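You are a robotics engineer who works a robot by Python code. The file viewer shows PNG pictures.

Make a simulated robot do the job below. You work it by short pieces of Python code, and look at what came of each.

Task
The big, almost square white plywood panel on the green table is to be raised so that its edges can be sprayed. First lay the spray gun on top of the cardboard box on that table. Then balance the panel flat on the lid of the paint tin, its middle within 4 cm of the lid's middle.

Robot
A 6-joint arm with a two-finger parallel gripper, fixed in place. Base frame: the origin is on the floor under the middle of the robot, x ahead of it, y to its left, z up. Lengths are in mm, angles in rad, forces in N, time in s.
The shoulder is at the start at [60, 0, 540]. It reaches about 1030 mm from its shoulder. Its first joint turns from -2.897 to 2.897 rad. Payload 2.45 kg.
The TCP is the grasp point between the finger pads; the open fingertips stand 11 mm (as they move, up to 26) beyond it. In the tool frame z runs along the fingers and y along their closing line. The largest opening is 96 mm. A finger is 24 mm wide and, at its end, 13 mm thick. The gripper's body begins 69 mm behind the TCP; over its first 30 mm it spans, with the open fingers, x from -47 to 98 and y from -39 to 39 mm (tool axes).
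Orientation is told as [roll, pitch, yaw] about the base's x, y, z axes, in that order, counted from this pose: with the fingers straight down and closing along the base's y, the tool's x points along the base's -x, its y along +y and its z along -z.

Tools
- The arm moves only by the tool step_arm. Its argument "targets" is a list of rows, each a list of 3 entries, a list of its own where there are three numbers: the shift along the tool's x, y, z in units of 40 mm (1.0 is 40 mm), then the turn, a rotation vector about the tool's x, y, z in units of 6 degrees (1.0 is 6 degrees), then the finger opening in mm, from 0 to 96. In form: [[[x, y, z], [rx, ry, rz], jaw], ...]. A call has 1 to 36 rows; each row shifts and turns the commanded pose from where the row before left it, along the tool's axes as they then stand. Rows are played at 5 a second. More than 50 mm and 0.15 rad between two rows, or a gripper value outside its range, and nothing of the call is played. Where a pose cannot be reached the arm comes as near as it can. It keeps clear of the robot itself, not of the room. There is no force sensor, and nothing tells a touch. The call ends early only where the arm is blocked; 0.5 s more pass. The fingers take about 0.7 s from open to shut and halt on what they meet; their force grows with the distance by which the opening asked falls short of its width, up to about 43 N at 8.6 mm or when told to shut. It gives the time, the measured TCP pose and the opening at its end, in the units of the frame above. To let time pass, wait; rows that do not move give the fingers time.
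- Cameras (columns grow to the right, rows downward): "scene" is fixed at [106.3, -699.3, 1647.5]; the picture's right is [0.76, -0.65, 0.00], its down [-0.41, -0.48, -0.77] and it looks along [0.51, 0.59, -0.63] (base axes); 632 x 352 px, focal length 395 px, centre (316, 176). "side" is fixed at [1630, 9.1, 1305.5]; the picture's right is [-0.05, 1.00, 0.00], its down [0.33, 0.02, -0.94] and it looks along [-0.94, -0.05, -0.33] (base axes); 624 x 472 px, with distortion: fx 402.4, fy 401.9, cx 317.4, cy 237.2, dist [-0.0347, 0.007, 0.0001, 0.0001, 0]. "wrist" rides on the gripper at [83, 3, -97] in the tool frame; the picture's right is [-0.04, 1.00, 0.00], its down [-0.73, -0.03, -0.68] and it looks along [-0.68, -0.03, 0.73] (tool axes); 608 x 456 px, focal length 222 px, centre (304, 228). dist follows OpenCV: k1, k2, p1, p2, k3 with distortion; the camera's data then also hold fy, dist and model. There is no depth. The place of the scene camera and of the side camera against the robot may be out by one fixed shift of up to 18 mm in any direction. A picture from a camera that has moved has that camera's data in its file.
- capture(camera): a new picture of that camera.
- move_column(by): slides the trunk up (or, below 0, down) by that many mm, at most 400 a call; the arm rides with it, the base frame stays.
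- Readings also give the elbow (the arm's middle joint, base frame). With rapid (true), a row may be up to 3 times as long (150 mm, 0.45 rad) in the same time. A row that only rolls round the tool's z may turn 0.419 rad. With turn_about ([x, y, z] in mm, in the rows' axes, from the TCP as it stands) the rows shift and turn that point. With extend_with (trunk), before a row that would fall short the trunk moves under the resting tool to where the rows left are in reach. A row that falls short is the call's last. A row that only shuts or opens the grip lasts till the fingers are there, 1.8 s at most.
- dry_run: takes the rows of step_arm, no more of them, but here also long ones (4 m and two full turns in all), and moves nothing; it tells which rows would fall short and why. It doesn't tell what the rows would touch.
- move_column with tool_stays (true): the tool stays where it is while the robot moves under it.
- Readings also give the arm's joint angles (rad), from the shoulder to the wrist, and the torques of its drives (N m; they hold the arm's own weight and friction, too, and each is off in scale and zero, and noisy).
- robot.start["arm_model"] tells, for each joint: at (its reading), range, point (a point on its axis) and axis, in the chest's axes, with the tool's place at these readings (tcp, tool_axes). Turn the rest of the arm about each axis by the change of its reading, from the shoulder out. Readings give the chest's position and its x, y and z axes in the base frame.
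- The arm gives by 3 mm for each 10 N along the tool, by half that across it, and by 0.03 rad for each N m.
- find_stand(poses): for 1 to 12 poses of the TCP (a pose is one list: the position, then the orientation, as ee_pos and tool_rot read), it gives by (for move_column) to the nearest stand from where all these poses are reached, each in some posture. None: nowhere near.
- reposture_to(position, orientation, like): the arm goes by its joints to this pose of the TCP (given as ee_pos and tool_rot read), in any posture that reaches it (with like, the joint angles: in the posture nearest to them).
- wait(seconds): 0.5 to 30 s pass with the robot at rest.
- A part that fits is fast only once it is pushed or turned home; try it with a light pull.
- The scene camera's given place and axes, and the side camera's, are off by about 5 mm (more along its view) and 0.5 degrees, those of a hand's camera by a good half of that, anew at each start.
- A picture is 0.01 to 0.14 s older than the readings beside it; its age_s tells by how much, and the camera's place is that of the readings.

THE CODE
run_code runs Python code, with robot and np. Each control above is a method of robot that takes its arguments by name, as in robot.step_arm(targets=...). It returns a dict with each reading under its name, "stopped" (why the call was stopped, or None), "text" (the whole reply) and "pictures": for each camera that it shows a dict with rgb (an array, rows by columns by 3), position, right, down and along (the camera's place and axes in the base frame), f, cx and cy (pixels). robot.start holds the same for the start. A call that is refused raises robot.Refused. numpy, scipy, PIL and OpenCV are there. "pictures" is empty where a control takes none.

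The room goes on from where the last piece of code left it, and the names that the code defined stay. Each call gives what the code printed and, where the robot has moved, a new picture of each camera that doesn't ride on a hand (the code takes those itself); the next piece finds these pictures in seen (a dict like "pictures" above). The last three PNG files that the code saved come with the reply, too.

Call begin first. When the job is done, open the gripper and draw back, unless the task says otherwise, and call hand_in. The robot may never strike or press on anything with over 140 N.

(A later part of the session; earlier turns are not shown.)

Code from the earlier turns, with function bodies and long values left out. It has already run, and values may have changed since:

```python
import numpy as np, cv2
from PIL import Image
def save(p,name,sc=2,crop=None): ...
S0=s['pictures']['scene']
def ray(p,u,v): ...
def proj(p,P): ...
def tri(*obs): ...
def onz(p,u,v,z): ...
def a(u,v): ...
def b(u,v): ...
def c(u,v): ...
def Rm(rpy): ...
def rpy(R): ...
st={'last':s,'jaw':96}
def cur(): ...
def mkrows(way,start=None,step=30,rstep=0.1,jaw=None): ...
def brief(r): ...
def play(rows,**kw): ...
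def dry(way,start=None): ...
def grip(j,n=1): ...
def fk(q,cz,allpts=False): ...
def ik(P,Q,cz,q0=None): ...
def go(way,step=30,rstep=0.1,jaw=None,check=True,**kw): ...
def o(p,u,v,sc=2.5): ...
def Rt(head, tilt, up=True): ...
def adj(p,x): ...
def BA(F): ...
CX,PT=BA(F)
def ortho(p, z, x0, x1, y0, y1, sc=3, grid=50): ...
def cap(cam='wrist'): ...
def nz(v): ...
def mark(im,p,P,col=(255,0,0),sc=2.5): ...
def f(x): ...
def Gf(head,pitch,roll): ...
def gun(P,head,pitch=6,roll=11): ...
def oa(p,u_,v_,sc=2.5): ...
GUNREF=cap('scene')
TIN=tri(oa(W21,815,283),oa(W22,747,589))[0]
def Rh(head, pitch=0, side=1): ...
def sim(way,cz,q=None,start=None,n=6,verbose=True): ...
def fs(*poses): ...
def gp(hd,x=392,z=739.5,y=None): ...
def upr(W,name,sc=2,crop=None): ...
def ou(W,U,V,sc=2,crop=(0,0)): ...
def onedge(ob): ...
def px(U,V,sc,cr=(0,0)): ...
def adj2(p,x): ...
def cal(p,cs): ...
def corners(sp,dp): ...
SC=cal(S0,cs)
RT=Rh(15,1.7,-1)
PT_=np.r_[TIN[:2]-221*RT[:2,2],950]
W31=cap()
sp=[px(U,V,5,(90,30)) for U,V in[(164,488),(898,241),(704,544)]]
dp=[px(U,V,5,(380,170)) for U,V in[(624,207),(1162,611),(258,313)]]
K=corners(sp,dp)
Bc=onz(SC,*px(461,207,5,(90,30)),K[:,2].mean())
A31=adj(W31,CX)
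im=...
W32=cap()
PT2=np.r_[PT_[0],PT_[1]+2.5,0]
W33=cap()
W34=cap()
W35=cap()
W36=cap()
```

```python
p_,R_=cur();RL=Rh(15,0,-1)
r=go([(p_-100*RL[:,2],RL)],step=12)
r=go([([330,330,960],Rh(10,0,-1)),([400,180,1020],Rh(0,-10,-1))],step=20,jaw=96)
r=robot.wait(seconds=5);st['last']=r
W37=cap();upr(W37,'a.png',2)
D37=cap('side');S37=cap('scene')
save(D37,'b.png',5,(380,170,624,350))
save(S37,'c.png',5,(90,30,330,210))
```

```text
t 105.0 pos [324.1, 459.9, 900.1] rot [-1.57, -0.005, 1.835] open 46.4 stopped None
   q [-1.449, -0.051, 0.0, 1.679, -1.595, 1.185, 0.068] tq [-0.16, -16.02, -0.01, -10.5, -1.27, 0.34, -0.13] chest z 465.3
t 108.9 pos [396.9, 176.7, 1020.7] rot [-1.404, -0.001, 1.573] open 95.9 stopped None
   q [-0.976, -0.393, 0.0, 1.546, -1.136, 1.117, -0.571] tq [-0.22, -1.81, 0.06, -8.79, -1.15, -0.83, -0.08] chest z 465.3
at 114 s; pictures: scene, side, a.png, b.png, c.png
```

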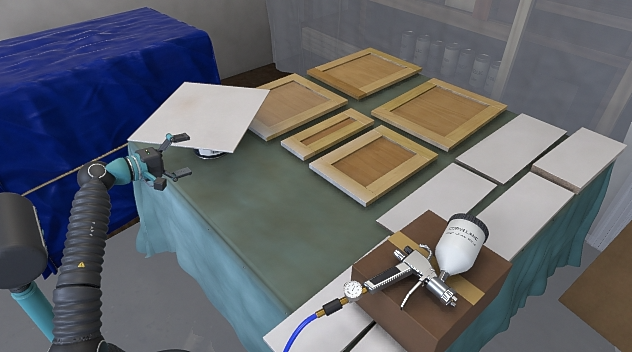

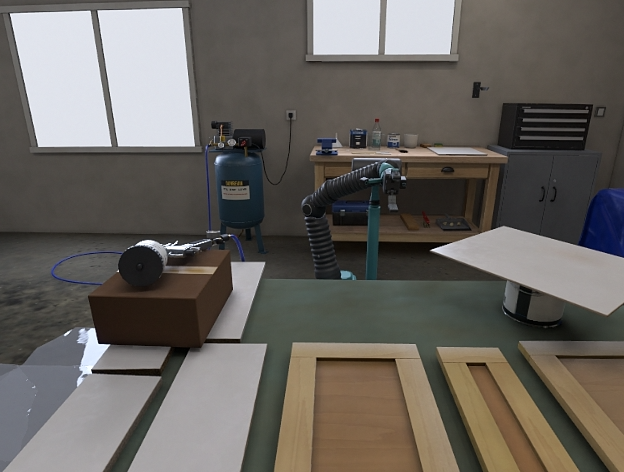

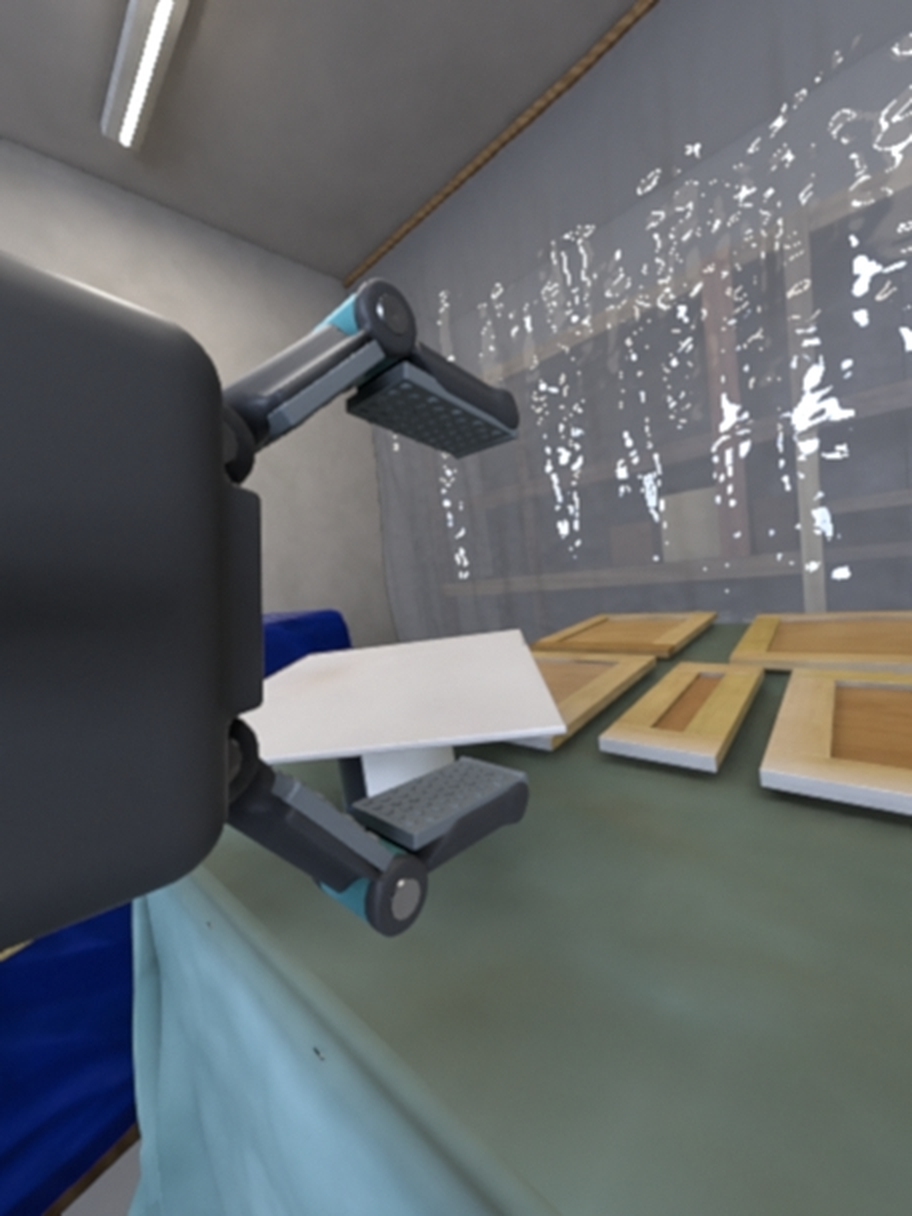

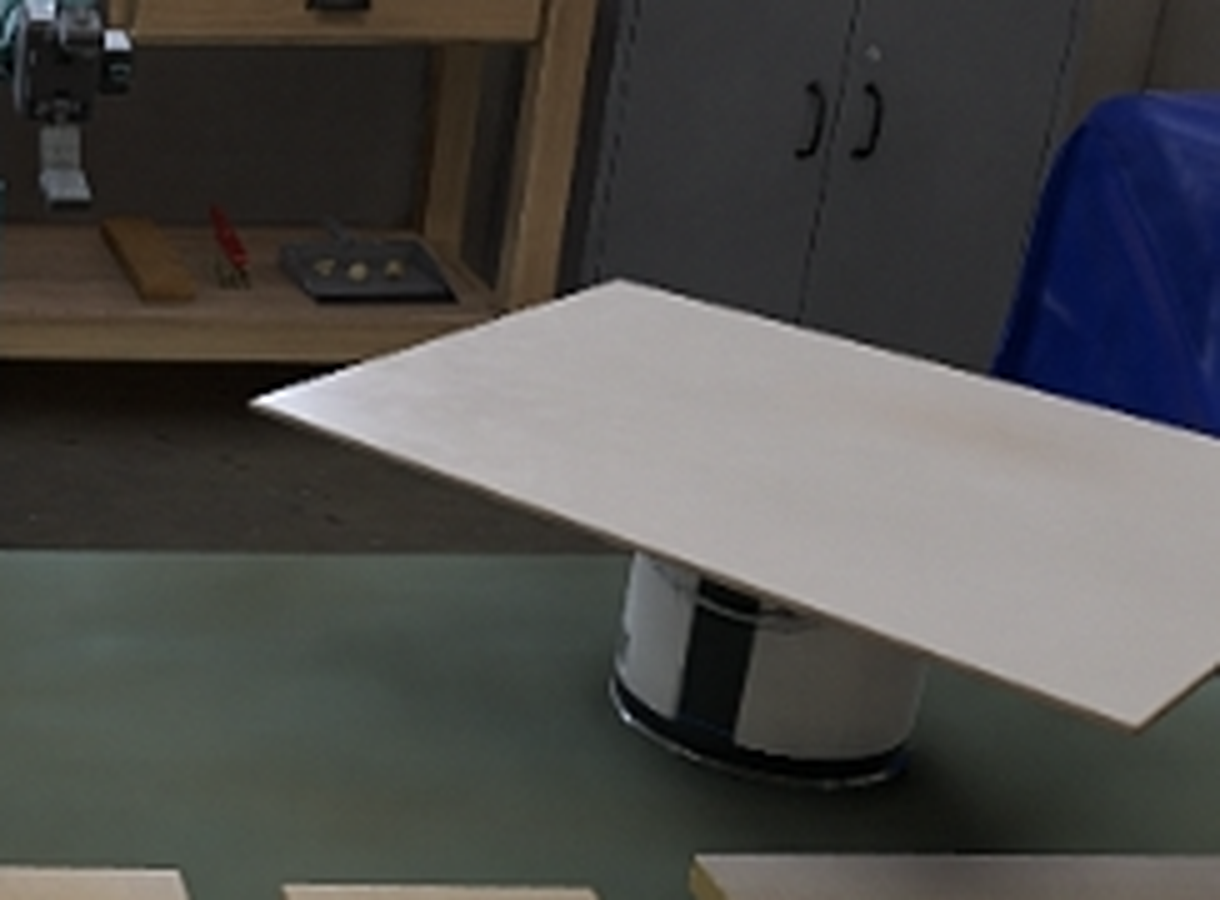

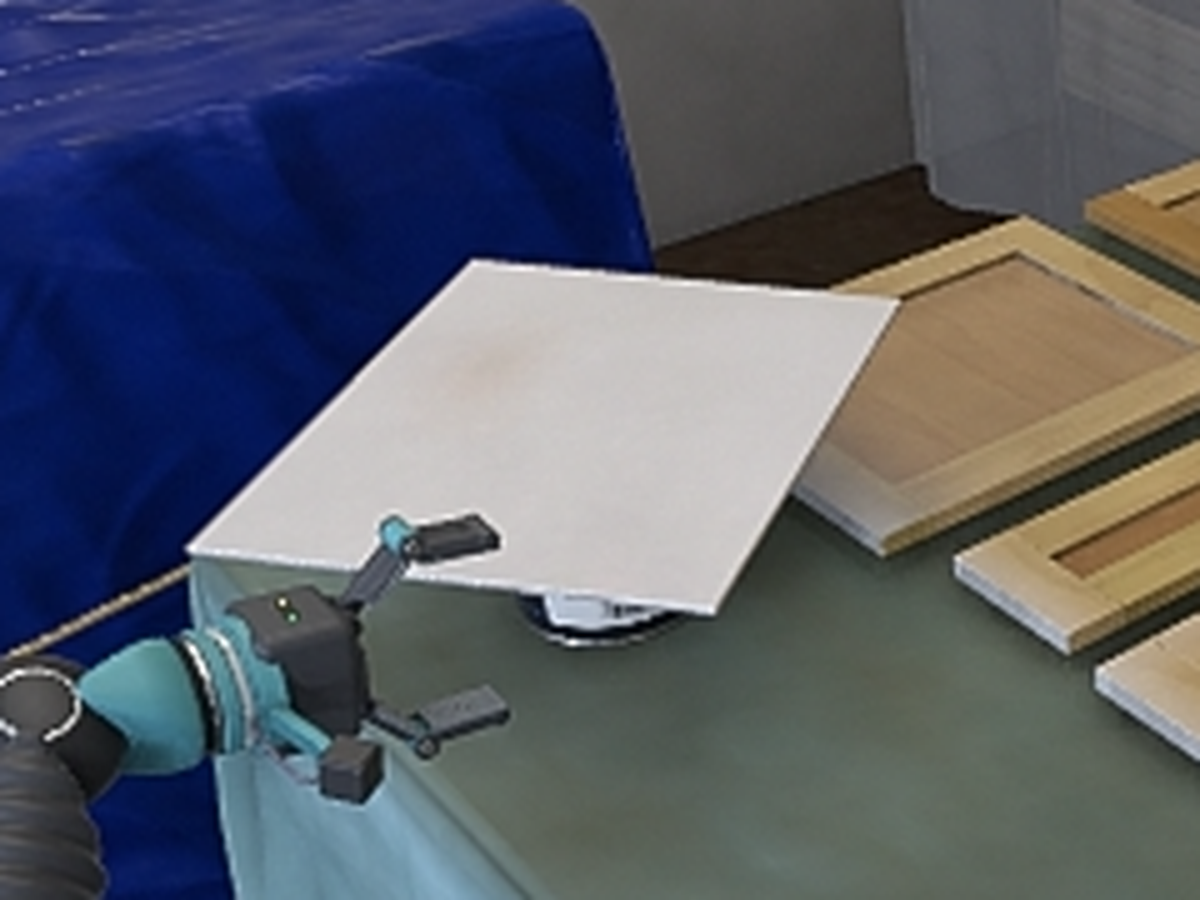

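```python
sp=[px(U,V,5,(90,30)) for U,V in[(187,548),(901,300),(715,610)]]
dp=[px(U,V,5,(380,170)) for U,V in[(618,279),(1138,726),(250,402)]]
K=corners(sp,dp)
Bc=onz(SC,*px(472,260,5,(90,30)),K[:,2].mean())
M=(K[0]+K[1]+K[2]+Bc)/4;print('B',Bc,'mid',M,'offset from lid',np.linalg.norm(M[:2]-TIN[:2]))
def df(p,q): return np.clip(np.abs(p['rgb'].astype(int)-q['rgb'].astype(int))*3,0,255).astype('u1')
save(np.vstack([df(S37,S0),df(S37,GUNREF)]),'a.png',1.8)
save(S37,'b.png',3.5,(200,130,570,352))
```

```text
[343.7 548.3 903.3] [0.3, 0.3]
[920.8 532.1 898.8] [1.5, 1.5]
[577.8 256.4 900.5] [0.2, 0.2]
B [686.2 823.3 900.9] mid [632.125 540.025 900.875] offset from lid 1.336506640462405
at 114 s; pictures: a.png, b.png
```

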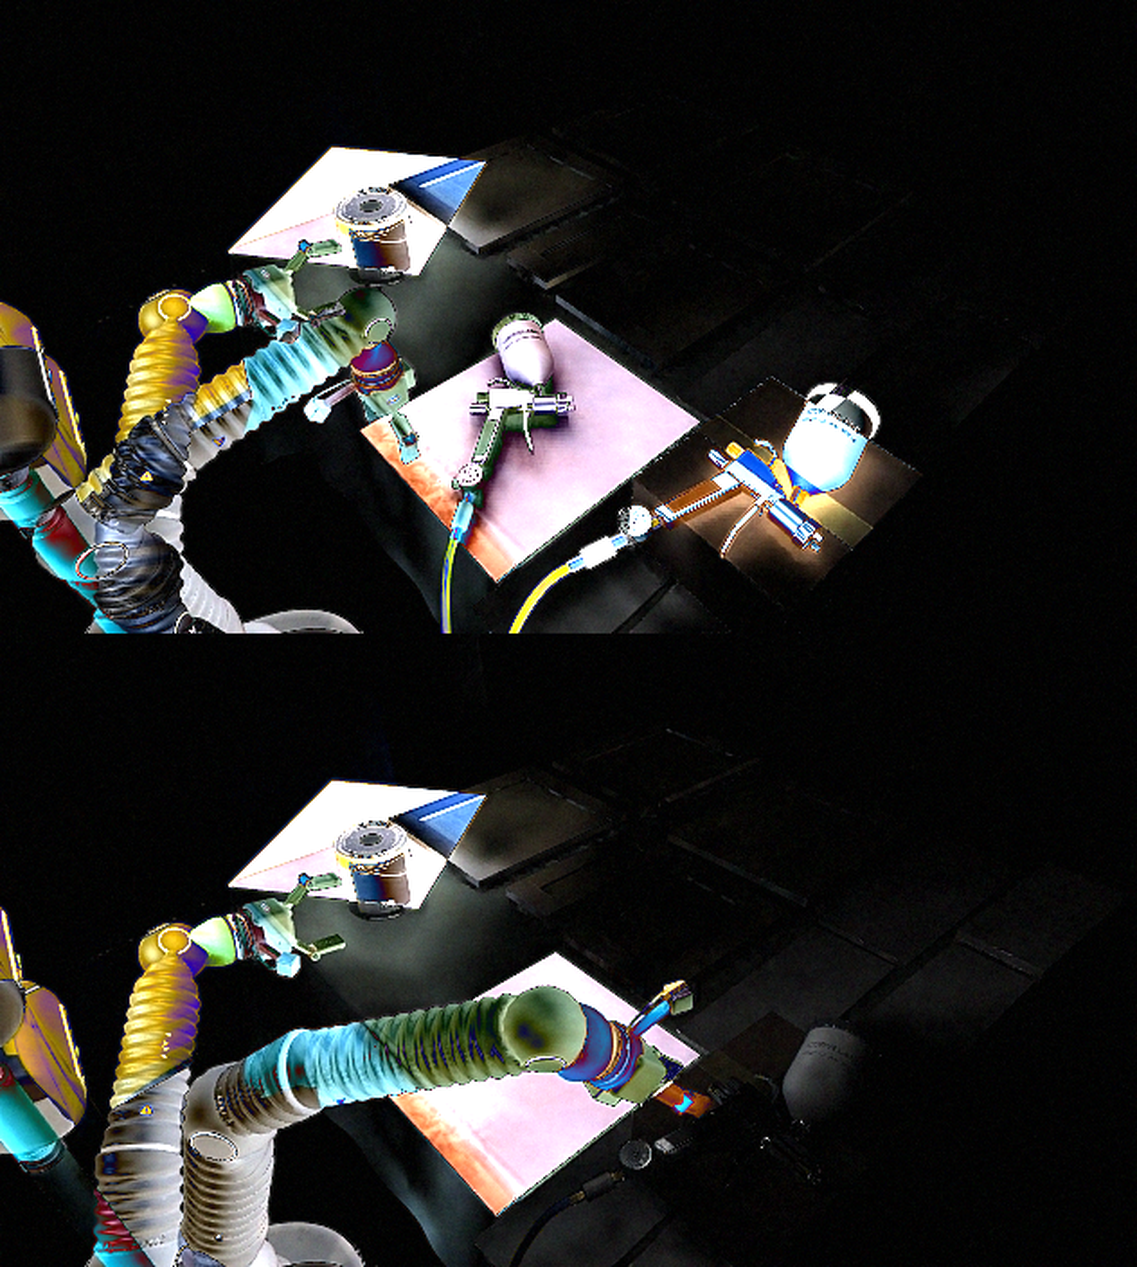

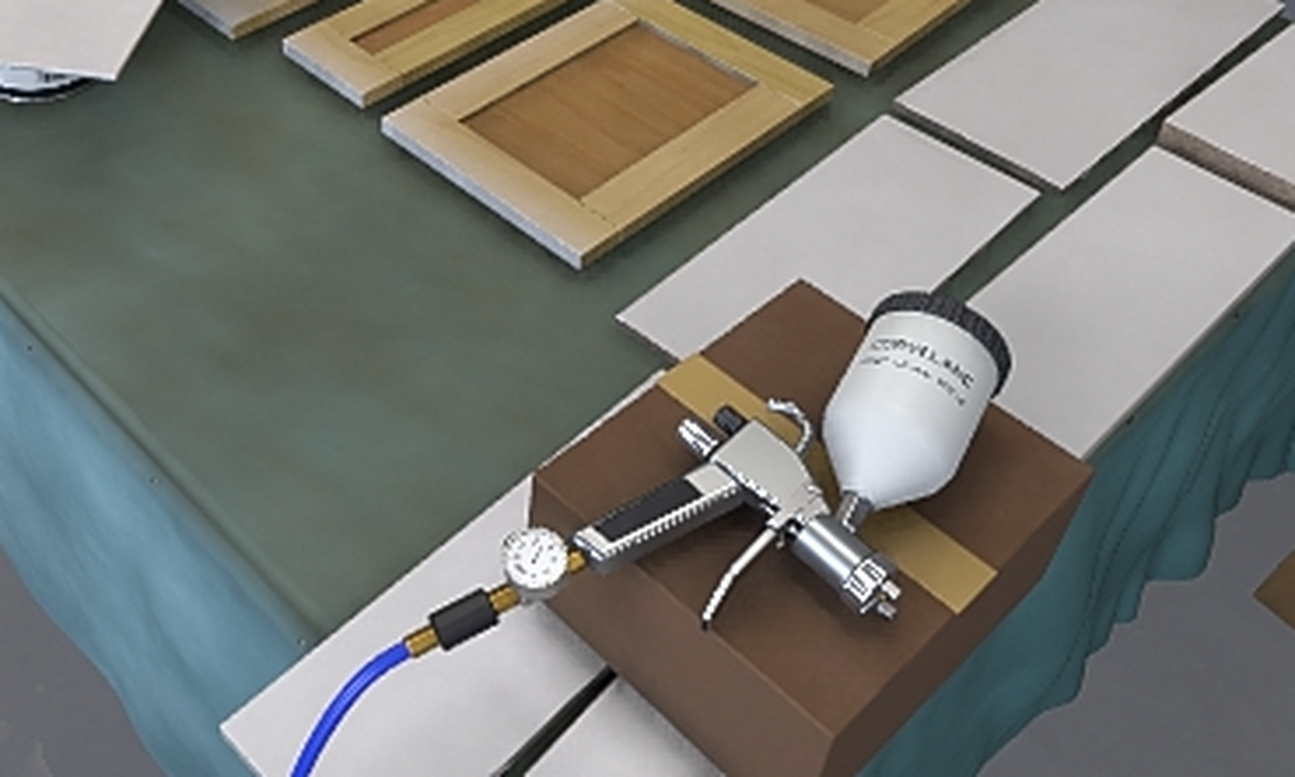

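Request:
hand_in()

```text
Handed in.
```

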